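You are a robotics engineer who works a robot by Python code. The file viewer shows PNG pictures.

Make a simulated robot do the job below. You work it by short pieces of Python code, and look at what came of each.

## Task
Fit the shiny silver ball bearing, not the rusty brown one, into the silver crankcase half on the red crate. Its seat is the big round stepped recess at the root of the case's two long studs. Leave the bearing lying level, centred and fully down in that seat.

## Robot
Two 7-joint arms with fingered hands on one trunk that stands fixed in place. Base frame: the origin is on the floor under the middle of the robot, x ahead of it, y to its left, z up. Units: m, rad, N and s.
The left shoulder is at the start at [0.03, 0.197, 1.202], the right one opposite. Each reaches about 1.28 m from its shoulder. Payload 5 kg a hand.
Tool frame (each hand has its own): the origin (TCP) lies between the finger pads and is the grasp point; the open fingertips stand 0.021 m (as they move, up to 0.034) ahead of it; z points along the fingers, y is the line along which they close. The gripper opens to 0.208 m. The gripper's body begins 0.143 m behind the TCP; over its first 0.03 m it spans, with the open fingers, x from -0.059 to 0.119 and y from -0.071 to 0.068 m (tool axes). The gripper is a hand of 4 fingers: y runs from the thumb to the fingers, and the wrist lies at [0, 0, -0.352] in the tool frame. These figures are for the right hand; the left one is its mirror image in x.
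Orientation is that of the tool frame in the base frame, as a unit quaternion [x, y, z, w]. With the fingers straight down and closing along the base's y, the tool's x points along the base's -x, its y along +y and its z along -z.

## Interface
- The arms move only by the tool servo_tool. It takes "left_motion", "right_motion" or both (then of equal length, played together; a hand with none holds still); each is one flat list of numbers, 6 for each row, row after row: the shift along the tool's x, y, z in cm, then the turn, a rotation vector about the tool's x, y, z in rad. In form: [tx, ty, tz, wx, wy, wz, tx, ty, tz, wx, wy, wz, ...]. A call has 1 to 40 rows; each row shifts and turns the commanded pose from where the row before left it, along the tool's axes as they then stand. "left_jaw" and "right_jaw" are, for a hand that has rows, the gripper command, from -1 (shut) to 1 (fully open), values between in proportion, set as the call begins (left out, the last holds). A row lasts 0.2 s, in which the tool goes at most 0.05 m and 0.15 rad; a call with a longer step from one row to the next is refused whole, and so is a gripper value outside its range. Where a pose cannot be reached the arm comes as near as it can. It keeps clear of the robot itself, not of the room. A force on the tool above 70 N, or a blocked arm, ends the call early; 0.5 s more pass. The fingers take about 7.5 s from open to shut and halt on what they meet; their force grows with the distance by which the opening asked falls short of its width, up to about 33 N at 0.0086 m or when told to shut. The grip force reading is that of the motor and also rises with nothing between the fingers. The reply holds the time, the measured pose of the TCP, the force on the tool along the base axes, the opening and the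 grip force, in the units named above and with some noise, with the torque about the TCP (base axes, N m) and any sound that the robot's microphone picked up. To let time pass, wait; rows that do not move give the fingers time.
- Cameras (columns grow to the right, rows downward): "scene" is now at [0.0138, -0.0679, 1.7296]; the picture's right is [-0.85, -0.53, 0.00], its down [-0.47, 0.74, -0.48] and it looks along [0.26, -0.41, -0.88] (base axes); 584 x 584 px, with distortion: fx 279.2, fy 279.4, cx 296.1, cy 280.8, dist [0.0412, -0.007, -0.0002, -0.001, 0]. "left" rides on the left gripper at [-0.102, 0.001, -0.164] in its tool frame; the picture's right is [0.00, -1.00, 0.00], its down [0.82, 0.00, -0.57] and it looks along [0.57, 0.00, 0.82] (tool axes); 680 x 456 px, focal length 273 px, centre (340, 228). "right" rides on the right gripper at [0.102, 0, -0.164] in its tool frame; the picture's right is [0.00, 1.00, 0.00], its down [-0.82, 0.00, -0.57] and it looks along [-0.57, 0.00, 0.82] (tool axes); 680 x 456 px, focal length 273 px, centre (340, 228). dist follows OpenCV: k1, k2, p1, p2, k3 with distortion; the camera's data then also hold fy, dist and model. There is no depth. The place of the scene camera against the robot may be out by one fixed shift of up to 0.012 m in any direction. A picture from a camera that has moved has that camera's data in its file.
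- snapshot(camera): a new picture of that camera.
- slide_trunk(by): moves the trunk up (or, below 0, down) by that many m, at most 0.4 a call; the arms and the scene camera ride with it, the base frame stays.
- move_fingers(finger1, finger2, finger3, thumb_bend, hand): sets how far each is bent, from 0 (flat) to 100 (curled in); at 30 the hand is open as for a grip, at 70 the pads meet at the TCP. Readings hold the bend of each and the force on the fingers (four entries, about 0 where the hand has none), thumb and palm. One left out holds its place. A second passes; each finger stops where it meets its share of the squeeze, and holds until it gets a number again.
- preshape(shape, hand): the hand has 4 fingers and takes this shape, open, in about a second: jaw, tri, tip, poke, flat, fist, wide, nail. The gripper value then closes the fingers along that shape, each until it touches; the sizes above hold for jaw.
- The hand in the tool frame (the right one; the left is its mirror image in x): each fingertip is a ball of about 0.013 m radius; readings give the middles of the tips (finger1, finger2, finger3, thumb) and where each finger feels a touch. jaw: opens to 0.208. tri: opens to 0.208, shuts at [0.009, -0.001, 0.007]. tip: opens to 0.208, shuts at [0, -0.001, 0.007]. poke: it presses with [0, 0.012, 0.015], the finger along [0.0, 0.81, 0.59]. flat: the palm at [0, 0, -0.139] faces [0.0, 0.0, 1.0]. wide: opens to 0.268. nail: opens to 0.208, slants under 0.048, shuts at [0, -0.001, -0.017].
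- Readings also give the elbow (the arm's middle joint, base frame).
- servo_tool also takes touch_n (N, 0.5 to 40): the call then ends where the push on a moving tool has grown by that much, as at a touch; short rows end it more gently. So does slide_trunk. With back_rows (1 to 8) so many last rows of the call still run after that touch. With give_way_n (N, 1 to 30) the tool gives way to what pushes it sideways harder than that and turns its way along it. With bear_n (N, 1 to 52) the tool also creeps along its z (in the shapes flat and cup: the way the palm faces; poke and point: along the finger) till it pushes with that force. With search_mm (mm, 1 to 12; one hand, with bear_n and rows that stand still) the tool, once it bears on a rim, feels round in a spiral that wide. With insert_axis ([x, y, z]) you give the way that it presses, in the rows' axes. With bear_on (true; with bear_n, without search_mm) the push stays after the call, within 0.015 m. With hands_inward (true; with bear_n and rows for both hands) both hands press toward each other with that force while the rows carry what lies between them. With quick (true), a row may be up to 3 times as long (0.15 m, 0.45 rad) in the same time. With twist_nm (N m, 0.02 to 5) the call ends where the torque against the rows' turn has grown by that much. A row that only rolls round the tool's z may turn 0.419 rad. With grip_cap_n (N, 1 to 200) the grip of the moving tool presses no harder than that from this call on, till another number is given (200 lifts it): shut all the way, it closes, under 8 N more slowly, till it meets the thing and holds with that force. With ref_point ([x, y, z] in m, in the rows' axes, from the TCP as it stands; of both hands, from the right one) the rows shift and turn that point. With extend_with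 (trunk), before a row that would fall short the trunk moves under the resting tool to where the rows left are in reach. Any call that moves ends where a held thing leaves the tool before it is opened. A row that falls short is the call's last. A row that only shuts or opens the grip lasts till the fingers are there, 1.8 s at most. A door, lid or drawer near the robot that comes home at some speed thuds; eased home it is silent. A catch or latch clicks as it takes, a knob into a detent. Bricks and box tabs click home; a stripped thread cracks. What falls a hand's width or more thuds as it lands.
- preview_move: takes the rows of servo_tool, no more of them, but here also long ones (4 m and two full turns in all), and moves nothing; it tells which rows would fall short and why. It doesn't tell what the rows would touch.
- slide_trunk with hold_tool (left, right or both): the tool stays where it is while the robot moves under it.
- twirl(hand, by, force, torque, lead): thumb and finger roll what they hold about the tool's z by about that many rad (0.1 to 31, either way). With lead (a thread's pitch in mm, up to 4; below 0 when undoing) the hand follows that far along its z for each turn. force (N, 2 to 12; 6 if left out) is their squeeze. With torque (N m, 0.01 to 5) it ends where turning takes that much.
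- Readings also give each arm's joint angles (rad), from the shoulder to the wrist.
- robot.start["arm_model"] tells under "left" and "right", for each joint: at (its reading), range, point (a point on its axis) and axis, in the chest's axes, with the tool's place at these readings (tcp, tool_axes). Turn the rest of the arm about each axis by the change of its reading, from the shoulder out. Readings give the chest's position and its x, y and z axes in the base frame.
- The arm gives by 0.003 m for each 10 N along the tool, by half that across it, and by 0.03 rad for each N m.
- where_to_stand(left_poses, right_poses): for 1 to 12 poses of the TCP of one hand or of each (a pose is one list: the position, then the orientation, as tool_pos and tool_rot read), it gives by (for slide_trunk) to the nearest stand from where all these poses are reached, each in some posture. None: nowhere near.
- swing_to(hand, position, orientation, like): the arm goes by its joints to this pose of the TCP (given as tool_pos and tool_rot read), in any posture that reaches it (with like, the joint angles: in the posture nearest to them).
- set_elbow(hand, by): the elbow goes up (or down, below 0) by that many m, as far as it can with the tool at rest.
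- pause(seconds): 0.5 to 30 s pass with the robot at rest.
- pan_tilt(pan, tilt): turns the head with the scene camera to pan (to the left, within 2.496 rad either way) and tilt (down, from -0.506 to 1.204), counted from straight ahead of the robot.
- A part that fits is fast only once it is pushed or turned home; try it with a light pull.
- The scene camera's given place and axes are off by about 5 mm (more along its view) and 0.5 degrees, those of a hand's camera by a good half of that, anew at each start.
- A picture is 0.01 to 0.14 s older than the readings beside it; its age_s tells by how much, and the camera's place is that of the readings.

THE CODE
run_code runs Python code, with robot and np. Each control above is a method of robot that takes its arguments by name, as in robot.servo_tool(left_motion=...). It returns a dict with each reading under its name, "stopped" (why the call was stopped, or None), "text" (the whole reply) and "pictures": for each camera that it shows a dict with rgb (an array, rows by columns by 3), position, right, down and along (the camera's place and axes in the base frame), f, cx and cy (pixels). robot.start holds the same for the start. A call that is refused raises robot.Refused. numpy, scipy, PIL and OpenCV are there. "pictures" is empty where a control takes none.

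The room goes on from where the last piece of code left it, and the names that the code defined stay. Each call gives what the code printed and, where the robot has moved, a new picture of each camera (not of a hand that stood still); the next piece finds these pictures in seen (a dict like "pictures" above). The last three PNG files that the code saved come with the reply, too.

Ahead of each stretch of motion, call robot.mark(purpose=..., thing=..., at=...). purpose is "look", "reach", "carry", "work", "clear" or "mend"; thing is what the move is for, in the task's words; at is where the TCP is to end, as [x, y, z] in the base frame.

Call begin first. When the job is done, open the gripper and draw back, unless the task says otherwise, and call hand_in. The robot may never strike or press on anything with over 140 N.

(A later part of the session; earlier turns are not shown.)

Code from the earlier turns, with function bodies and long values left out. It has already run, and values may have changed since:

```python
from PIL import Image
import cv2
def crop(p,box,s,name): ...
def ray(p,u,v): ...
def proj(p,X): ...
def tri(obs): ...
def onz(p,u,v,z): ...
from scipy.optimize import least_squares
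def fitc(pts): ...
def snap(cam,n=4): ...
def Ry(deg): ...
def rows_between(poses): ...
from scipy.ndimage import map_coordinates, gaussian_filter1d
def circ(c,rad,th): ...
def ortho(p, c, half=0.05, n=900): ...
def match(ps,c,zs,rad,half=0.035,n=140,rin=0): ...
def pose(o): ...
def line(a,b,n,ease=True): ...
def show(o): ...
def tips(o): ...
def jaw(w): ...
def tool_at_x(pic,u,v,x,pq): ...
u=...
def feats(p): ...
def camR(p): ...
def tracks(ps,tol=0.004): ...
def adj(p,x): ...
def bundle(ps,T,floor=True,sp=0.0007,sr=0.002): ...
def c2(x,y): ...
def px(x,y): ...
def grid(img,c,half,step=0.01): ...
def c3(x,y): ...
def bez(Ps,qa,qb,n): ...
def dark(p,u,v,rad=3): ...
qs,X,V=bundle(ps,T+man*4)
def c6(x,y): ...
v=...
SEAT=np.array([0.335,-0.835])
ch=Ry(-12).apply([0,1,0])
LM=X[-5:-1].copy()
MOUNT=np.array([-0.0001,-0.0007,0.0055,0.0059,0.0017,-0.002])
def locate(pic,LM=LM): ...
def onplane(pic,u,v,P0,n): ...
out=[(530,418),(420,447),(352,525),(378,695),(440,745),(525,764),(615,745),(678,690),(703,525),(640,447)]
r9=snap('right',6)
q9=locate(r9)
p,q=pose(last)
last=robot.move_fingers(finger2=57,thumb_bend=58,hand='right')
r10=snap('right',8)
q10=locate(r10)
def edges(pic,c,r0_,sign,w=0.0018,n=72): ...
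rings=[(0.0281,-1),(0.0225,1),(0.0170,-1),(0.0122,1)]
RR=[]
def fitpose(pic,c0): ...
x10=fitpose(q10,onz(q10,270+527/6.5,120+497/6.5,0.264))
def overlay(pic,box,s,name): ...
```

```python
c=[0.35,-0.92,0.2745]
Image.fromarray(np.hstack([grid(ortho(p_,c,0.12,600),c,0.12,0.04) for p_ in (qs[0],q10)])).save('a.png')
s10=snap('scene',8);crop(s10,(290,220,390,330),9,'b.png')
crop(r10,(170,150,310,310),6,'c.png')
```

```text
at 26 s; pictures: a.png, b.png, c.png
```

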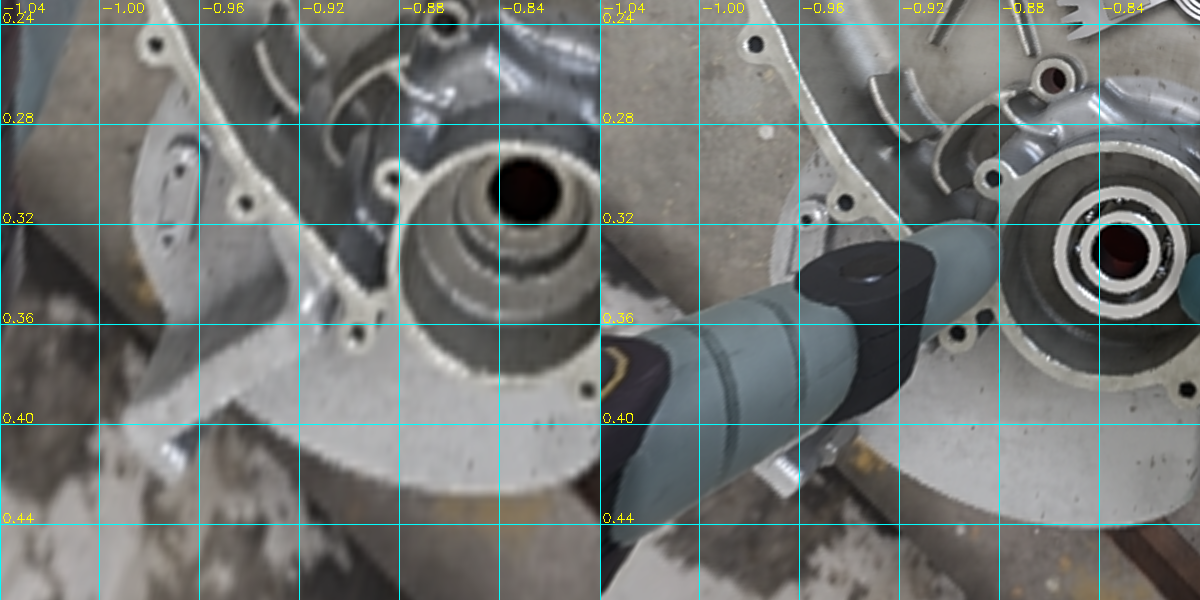

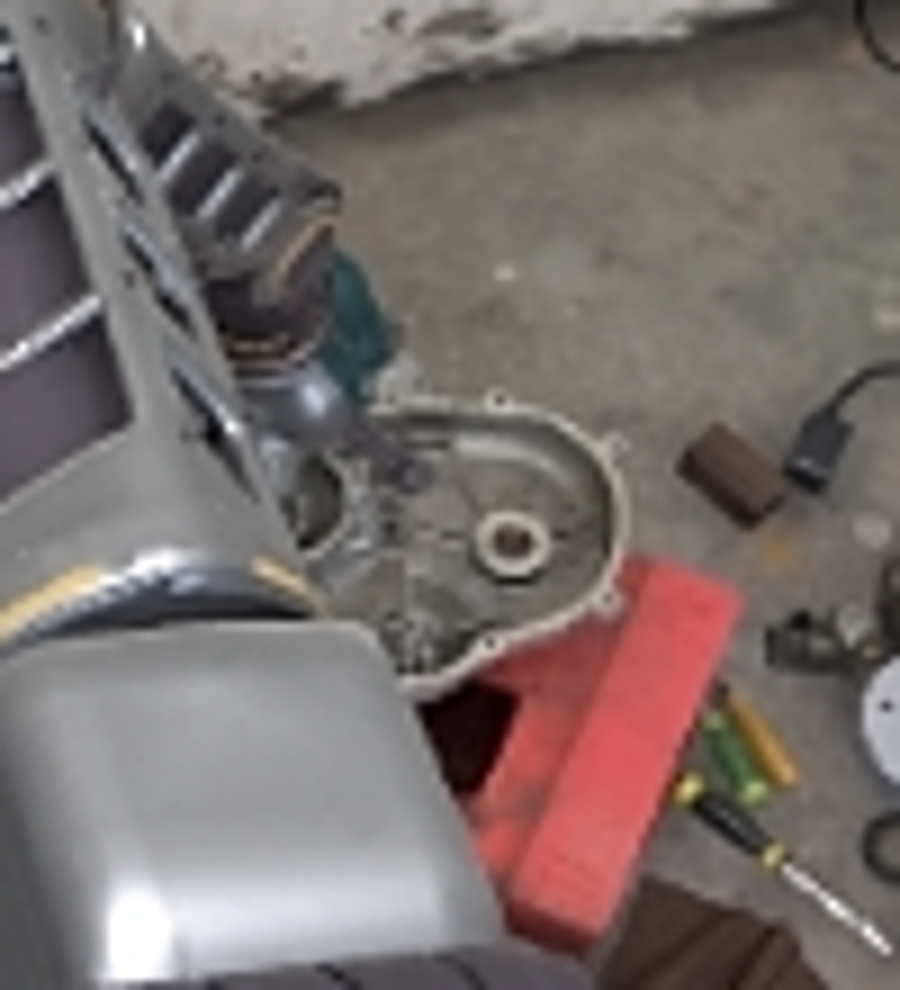

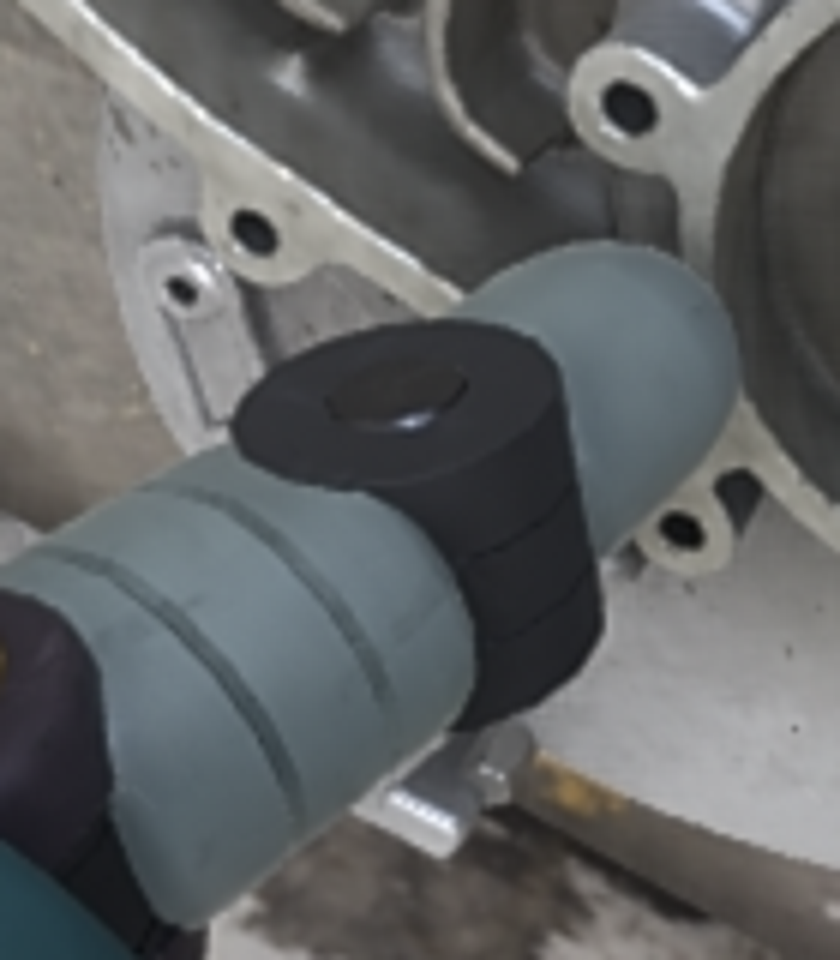

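```python
p,q=pose(last);ft=tips(last)[1]
tgt=np.array([0.3357,-0.8344,0.277])+0.019*ch;d=tgt-ft
robot.mark(purpose="work",thing="shiny silver ball bearing",at=[float(a) for a in p+d])
path=bez([p,p+[0,0,0.016],p+d+[0,0,0.016],p+d+[0,0,0.005]],q,q,7)
path+=line(path[-1],(p+d+[0,0,-0.006],q),7,ease=False)[1:]
last=robot.servo_tool(right_motion=rows_between(path),touch_n=12)
show(last);print(tips(last))
r11=snap('right',8)
q11=locate(r11);x11=fitpose(q11,x10[:3])
overlay(q11,(290,130,460,275),6.5,'a.png')
```

```text
stopped: stopped in row 12 (right hand): the force on the tool changed by as much as was asked; the commanded pose now lies on the row's line, as far along as the tool got
t: 29.0
right_tool_pos: [0.3318, -0.8578, 0.2954]
right_tool_rot: [0.102, 0.991, -0.09, -0.009]
right_wrist_force: [0.9, 1.0, 3.9]
right_ft_torque: [0.16, -0.04, -0.05]
right_width: 0.2022
right_finger_force: 2.6
right_shape: fingers
right_bend: [0.0, 57.0, 0.0, 57.0]
right_finger forces: [0.0, 4.2, 0.0, 0.1, 0.0, 0.0]
right_fingertips: [[0.0375, 0.1637, -0.02], [-0.0001, 0.0471, 0.0068], [-0.0373, 0.1643, -0.0195], [0.0, -0.049, 0.0056]]
right_touch: [-, [-0.0007, 0.0464, 0.0233], -, -]
right_joint angles: [0.794, 1.56, -0.812, 1.042, -1.974, -0.41, 0.059]
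right_elbow: [0.3454, -0.5286, 1.0045]
right joints allow a turn about the tool's z of: [2.967, -3.491]
trunk travel left (down, up): [-0.004, 0.486]
chest position: [0.005, -0.0036, 1.1487]
stopped in row 12 (right hand): the force on the tool changed by as much as was asked; the commanded pose now lies on the row's line, as far along as the tool got
[[ 0.3286 -0.689   0.2856]
 [ 0.3411 -0.8137  0.2802]
 [ 0.402  -0.7037  0.285 ]
 [ 0.3218 -0.906   0.2987]]
landmark miss px [[-1.12, -2.64], [-0.8, -3.54], [-0.55, -3.77]]
camera fix [ 0.0006  0.0017  0.0005 -0.001   0.0004  0.0015]
top centre [ 0.3374 -0.8348  0.2607] tilt deg [-0.8514  2.9599] res 0.0002468501790095978
at 29 s; pictures: scene, right, a.png
```

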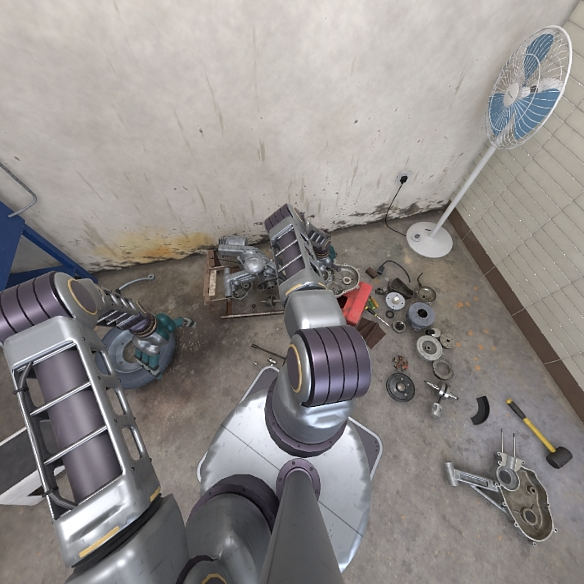

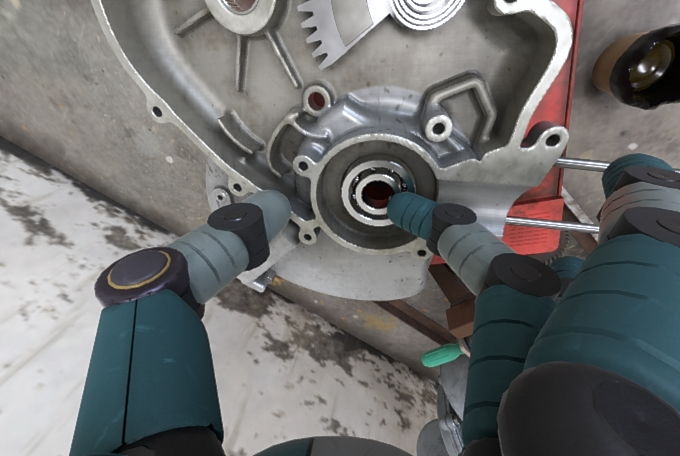

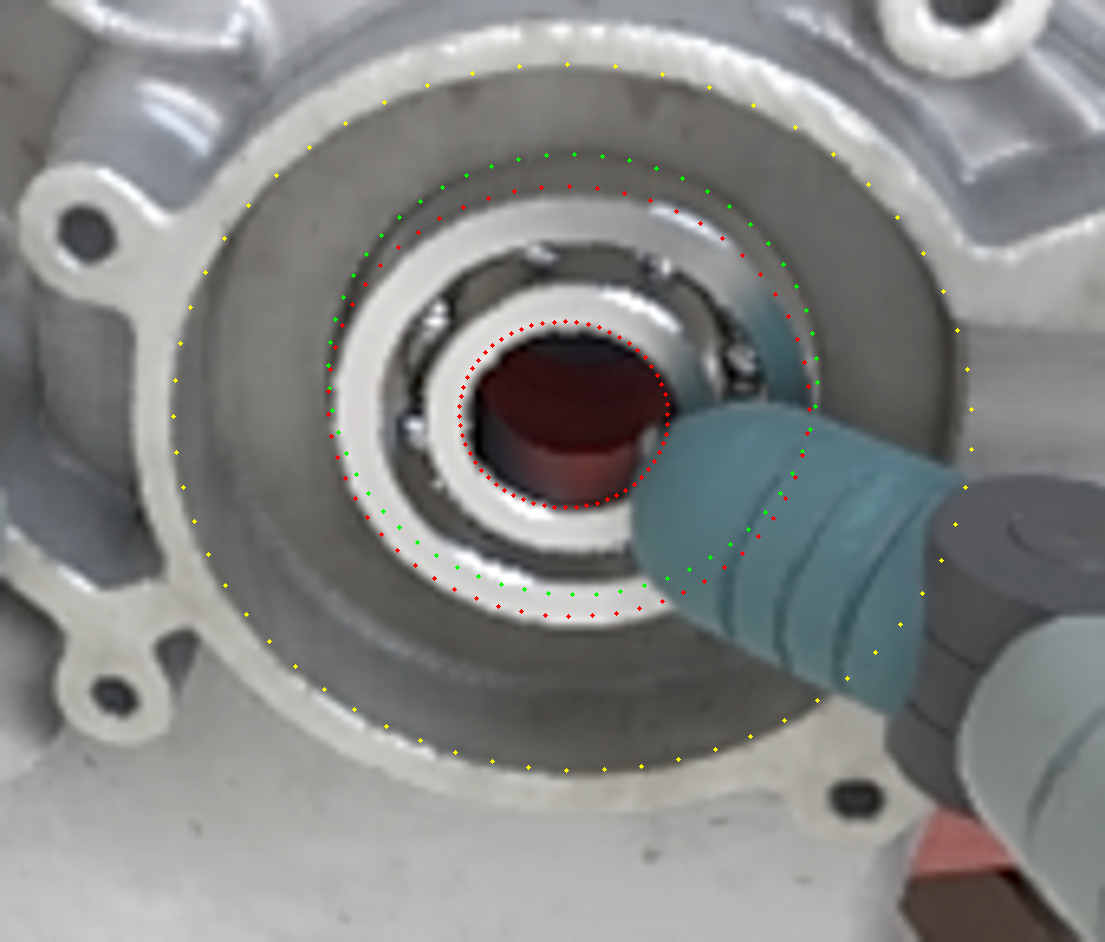

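```python
p,q=pose(last)
robot.mark(purpose="clear",thing="shiny silver ball bearing",at=[0.33,-0.82,0.43])
last=robot.servo_tool(right_motion=rows_between(line((p,q),(p+[0,0.003,0.035],q),4)))
r12=last['pictures']['right']
last=robot.servo_tool(right_motion=rows_between(line(pose(last),([0.33,-0.82,0.43],Ry(-12)),18)),right_jaw=1)
show(last)
r13=snap('right',8)
q12=locate(r12);x12=fitpose(q12,x10[:3])
def locate2(pic,rad):
    q=adj(pic,MOUNT);uv=proj(q,LM);ok=[i for i,a in enumerate(uv) if 10<a[0]<670 and 10<a[1]<446]
    ob=np.array([dark(pic,*uv[i],rad) for i in ok]);print('landmark miss px',(ob-uv[ok]).round(2).tolist())
    f=lambda x:np.r_[((proj(adj(q,x),LM[ok])-ob)/0.2).ravel(),x[:3]/0.001,x[3:]/0.002]
    return adj(q,least_squares(f,np.zeros(6),x_scale=0.001).x)
q13=locate2(r13,4.5);x13=fitpose(q13,x10[:3])
print('two-view centre',tri([(q10,*proj(q10,x10[:3])[0]),(q12,*proj(q12,x12[:3])[0]),(q13,*proj(q13,x13[:3])[0])]))
u,v=proj(q12,[*SEAT,0.265])[0].astype(int);overlay(q12,(u-70,v-65,u+70,v+65),7,'a.png')
u,v=proj(q13,[*SEAT,0.265])[0].astype(int);crop(r13,(u-70,v-65,u+90,v+65),7,'b.png')
```

```text
Traceback (most recent call last):
  File "code28", line 5, in <module>
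    r12=last['pictures']['right']
        ~~~~~~~~~~~~~~~~^^^^^^^^^
KeyError: 'right'
at 30 s; pictures: scene, right
```

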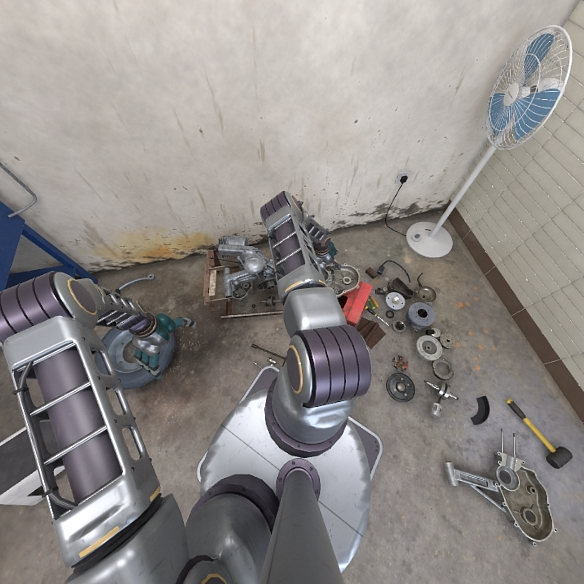

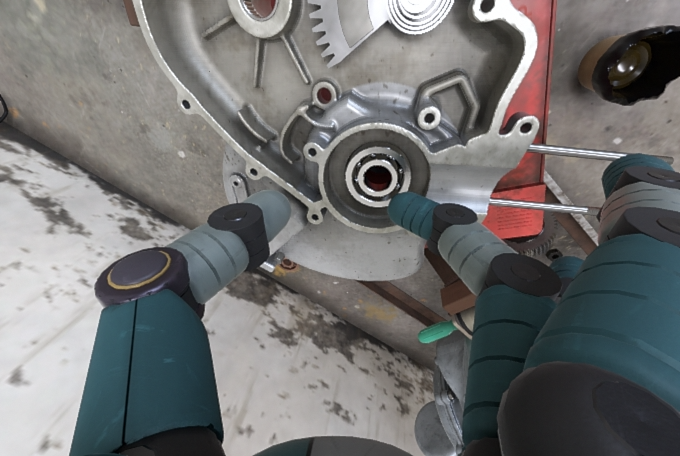

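```python
r12=seen['right']
last=robot.servo_tool(right_motion=rows_between(line(pose(last),([0.33,-0.82,0.43],Ry(-12)),18)),right_jaw=1)
show(last)
r13=snap('right',8)
def locate2(pic,rad):
    q=adj(pic,MOUNT);uv=proj(q,LM);ok=[i for i,a in enumerate(uv) if 12<a[0]<668 and 12<a[1]<444]
    ob=np.array([dark(pic,*uv[i],rad) for i in ok]);print('landmark miss px',(ob-uv[ok]).round(2).tolist())
    f=lambda x:np.r_[((proj(adj(q,x),LM[ok])-ob)/0.2).ravel(),x[:3]/0.001,x[3:]/0.002]
    return adj(q,least_squares(f,np.zeros(6),x_scale=0.001).x)
q12=locate2(r12,6.5);x12=fitpose(q12,x10[:3])
q13=locate2(r13,4.5);x13=fitpose(q13,x10[:3])
print('multi-view centre',tri([(q10,*proj(q10,x10[:3])[0]),(q12,*proj(q12,x12[:3])[0]),(q13,*proj(q13,x13[:3])[0])]))
u,v=proj(q12,[*SEAT,0.265])[0].astype(int);overlay(q12,(u-70,v-65,u+70,v+65),7,'a.png')
u,v=proj(q13,[*SEAT,0.265])[0].astype(int);crop(r13,(u-100,v-55,u+90,v+135),5.5,'b.png')
```

```text
stopped: None
t: 34.3
right_tool_pos: [0.33, -0.8201, 0.4306]
right_tool_rot: [0.106, 0.994, -0.005, 0.003]
right_wrist_force: [0.2, -0.3, -0.1]
right_ft_torque: [0.02, 0.03, 0.0]
right_width: 0.2073
right_finger_force: 0.1
right_shape: tip
right_bend: [0.0, 30.0, 0.0, 30.0]
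right_finger forces: [0.0, 0.0, 0.0, 0.0, 0.1, 0.1]
right_fingertips: [[0.0375, 0.1637, -0.02], [0.0001, 0.1175, 0.0083], [-0.0373, 0.1643, -0.0195], [0.0, -0.1198, 0.0046]]
right_joint angles: [0.724, 1.278, -0.799, 1.34, -2.002, -0.597, -0.073]
right_elbow: [0.3605, -0.5469, 1.1435]
right joints allow a turn about the tool's z of: [3.142, -3.316]
trunk travel left (down, up): [-0.004, 0.486]
chest position: [0.005, -0.004, 1.1487]
landmark miss px [[-0.5, -0.58], [0.57, -1.22], [1.37, -1.2]]
top centre [ 0.3366 -0.8344  0.2626] tilt deg [-0.3263  0.8737] res 0.00016187974249288854
landmark miss px [[0.57, -0.7], [0.6, -0.91], [0.81, -0.87], [0.45, -1.18]]
top centre [ 0.3368 -0.8345  0.2615] tilt deg [-0.3861  0.5735] res 0.00016644066139994383
multi-view centre (array([ 0.3358, -0.8342,  0.2646]), [0.0001, 0.0001, 0.0])
at 34 s; pictures: scene, right, a.png, b.png
```

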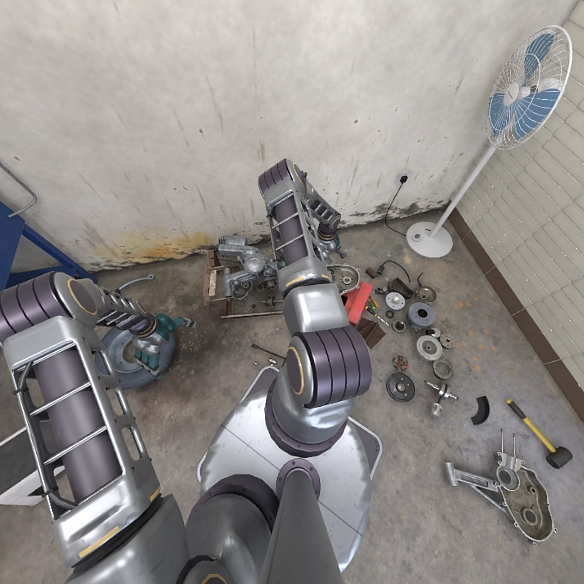

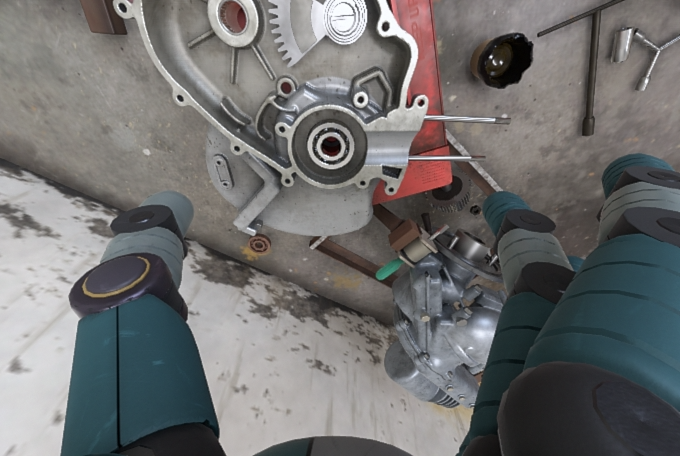

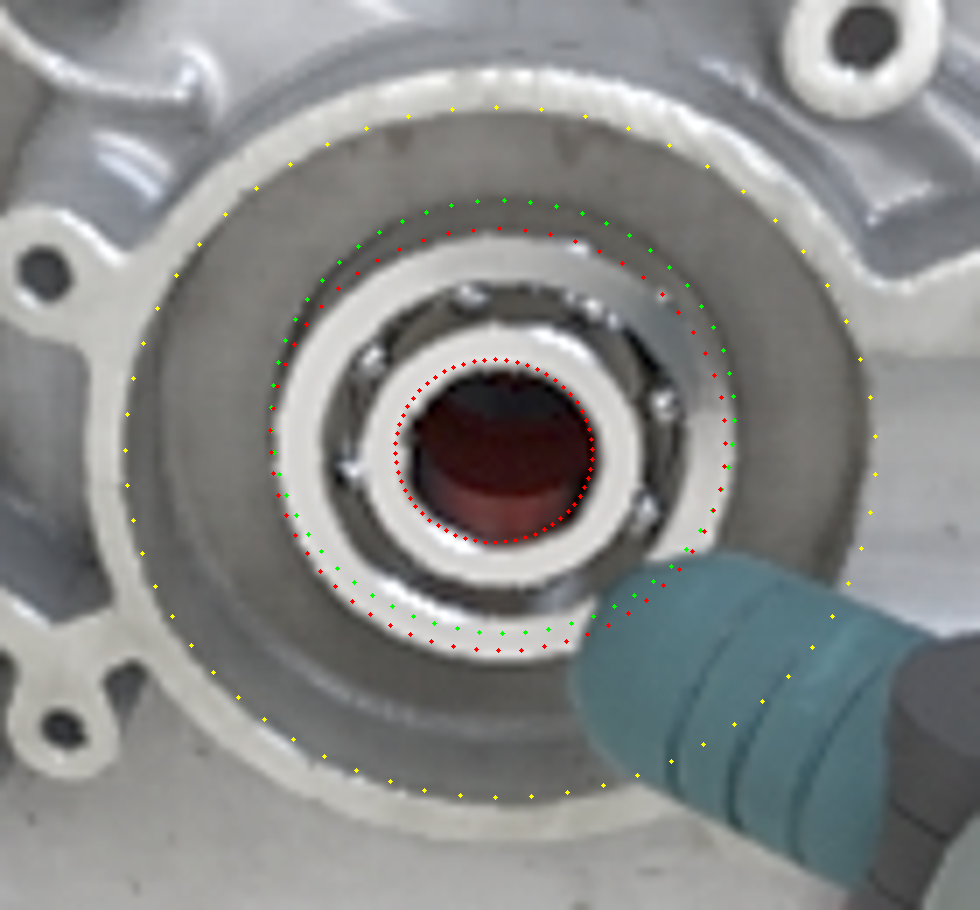

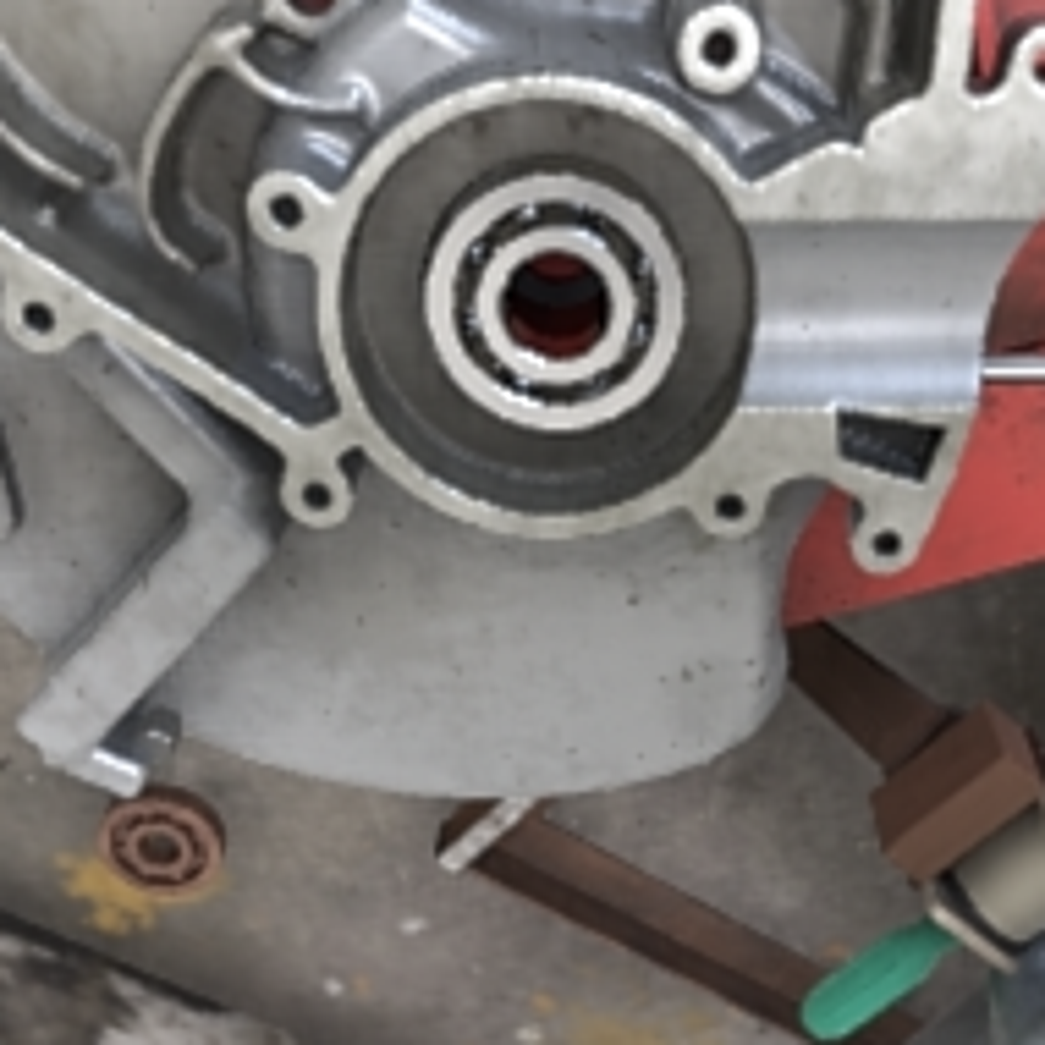

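Request:
hand_in()

```text
Handed in.
```

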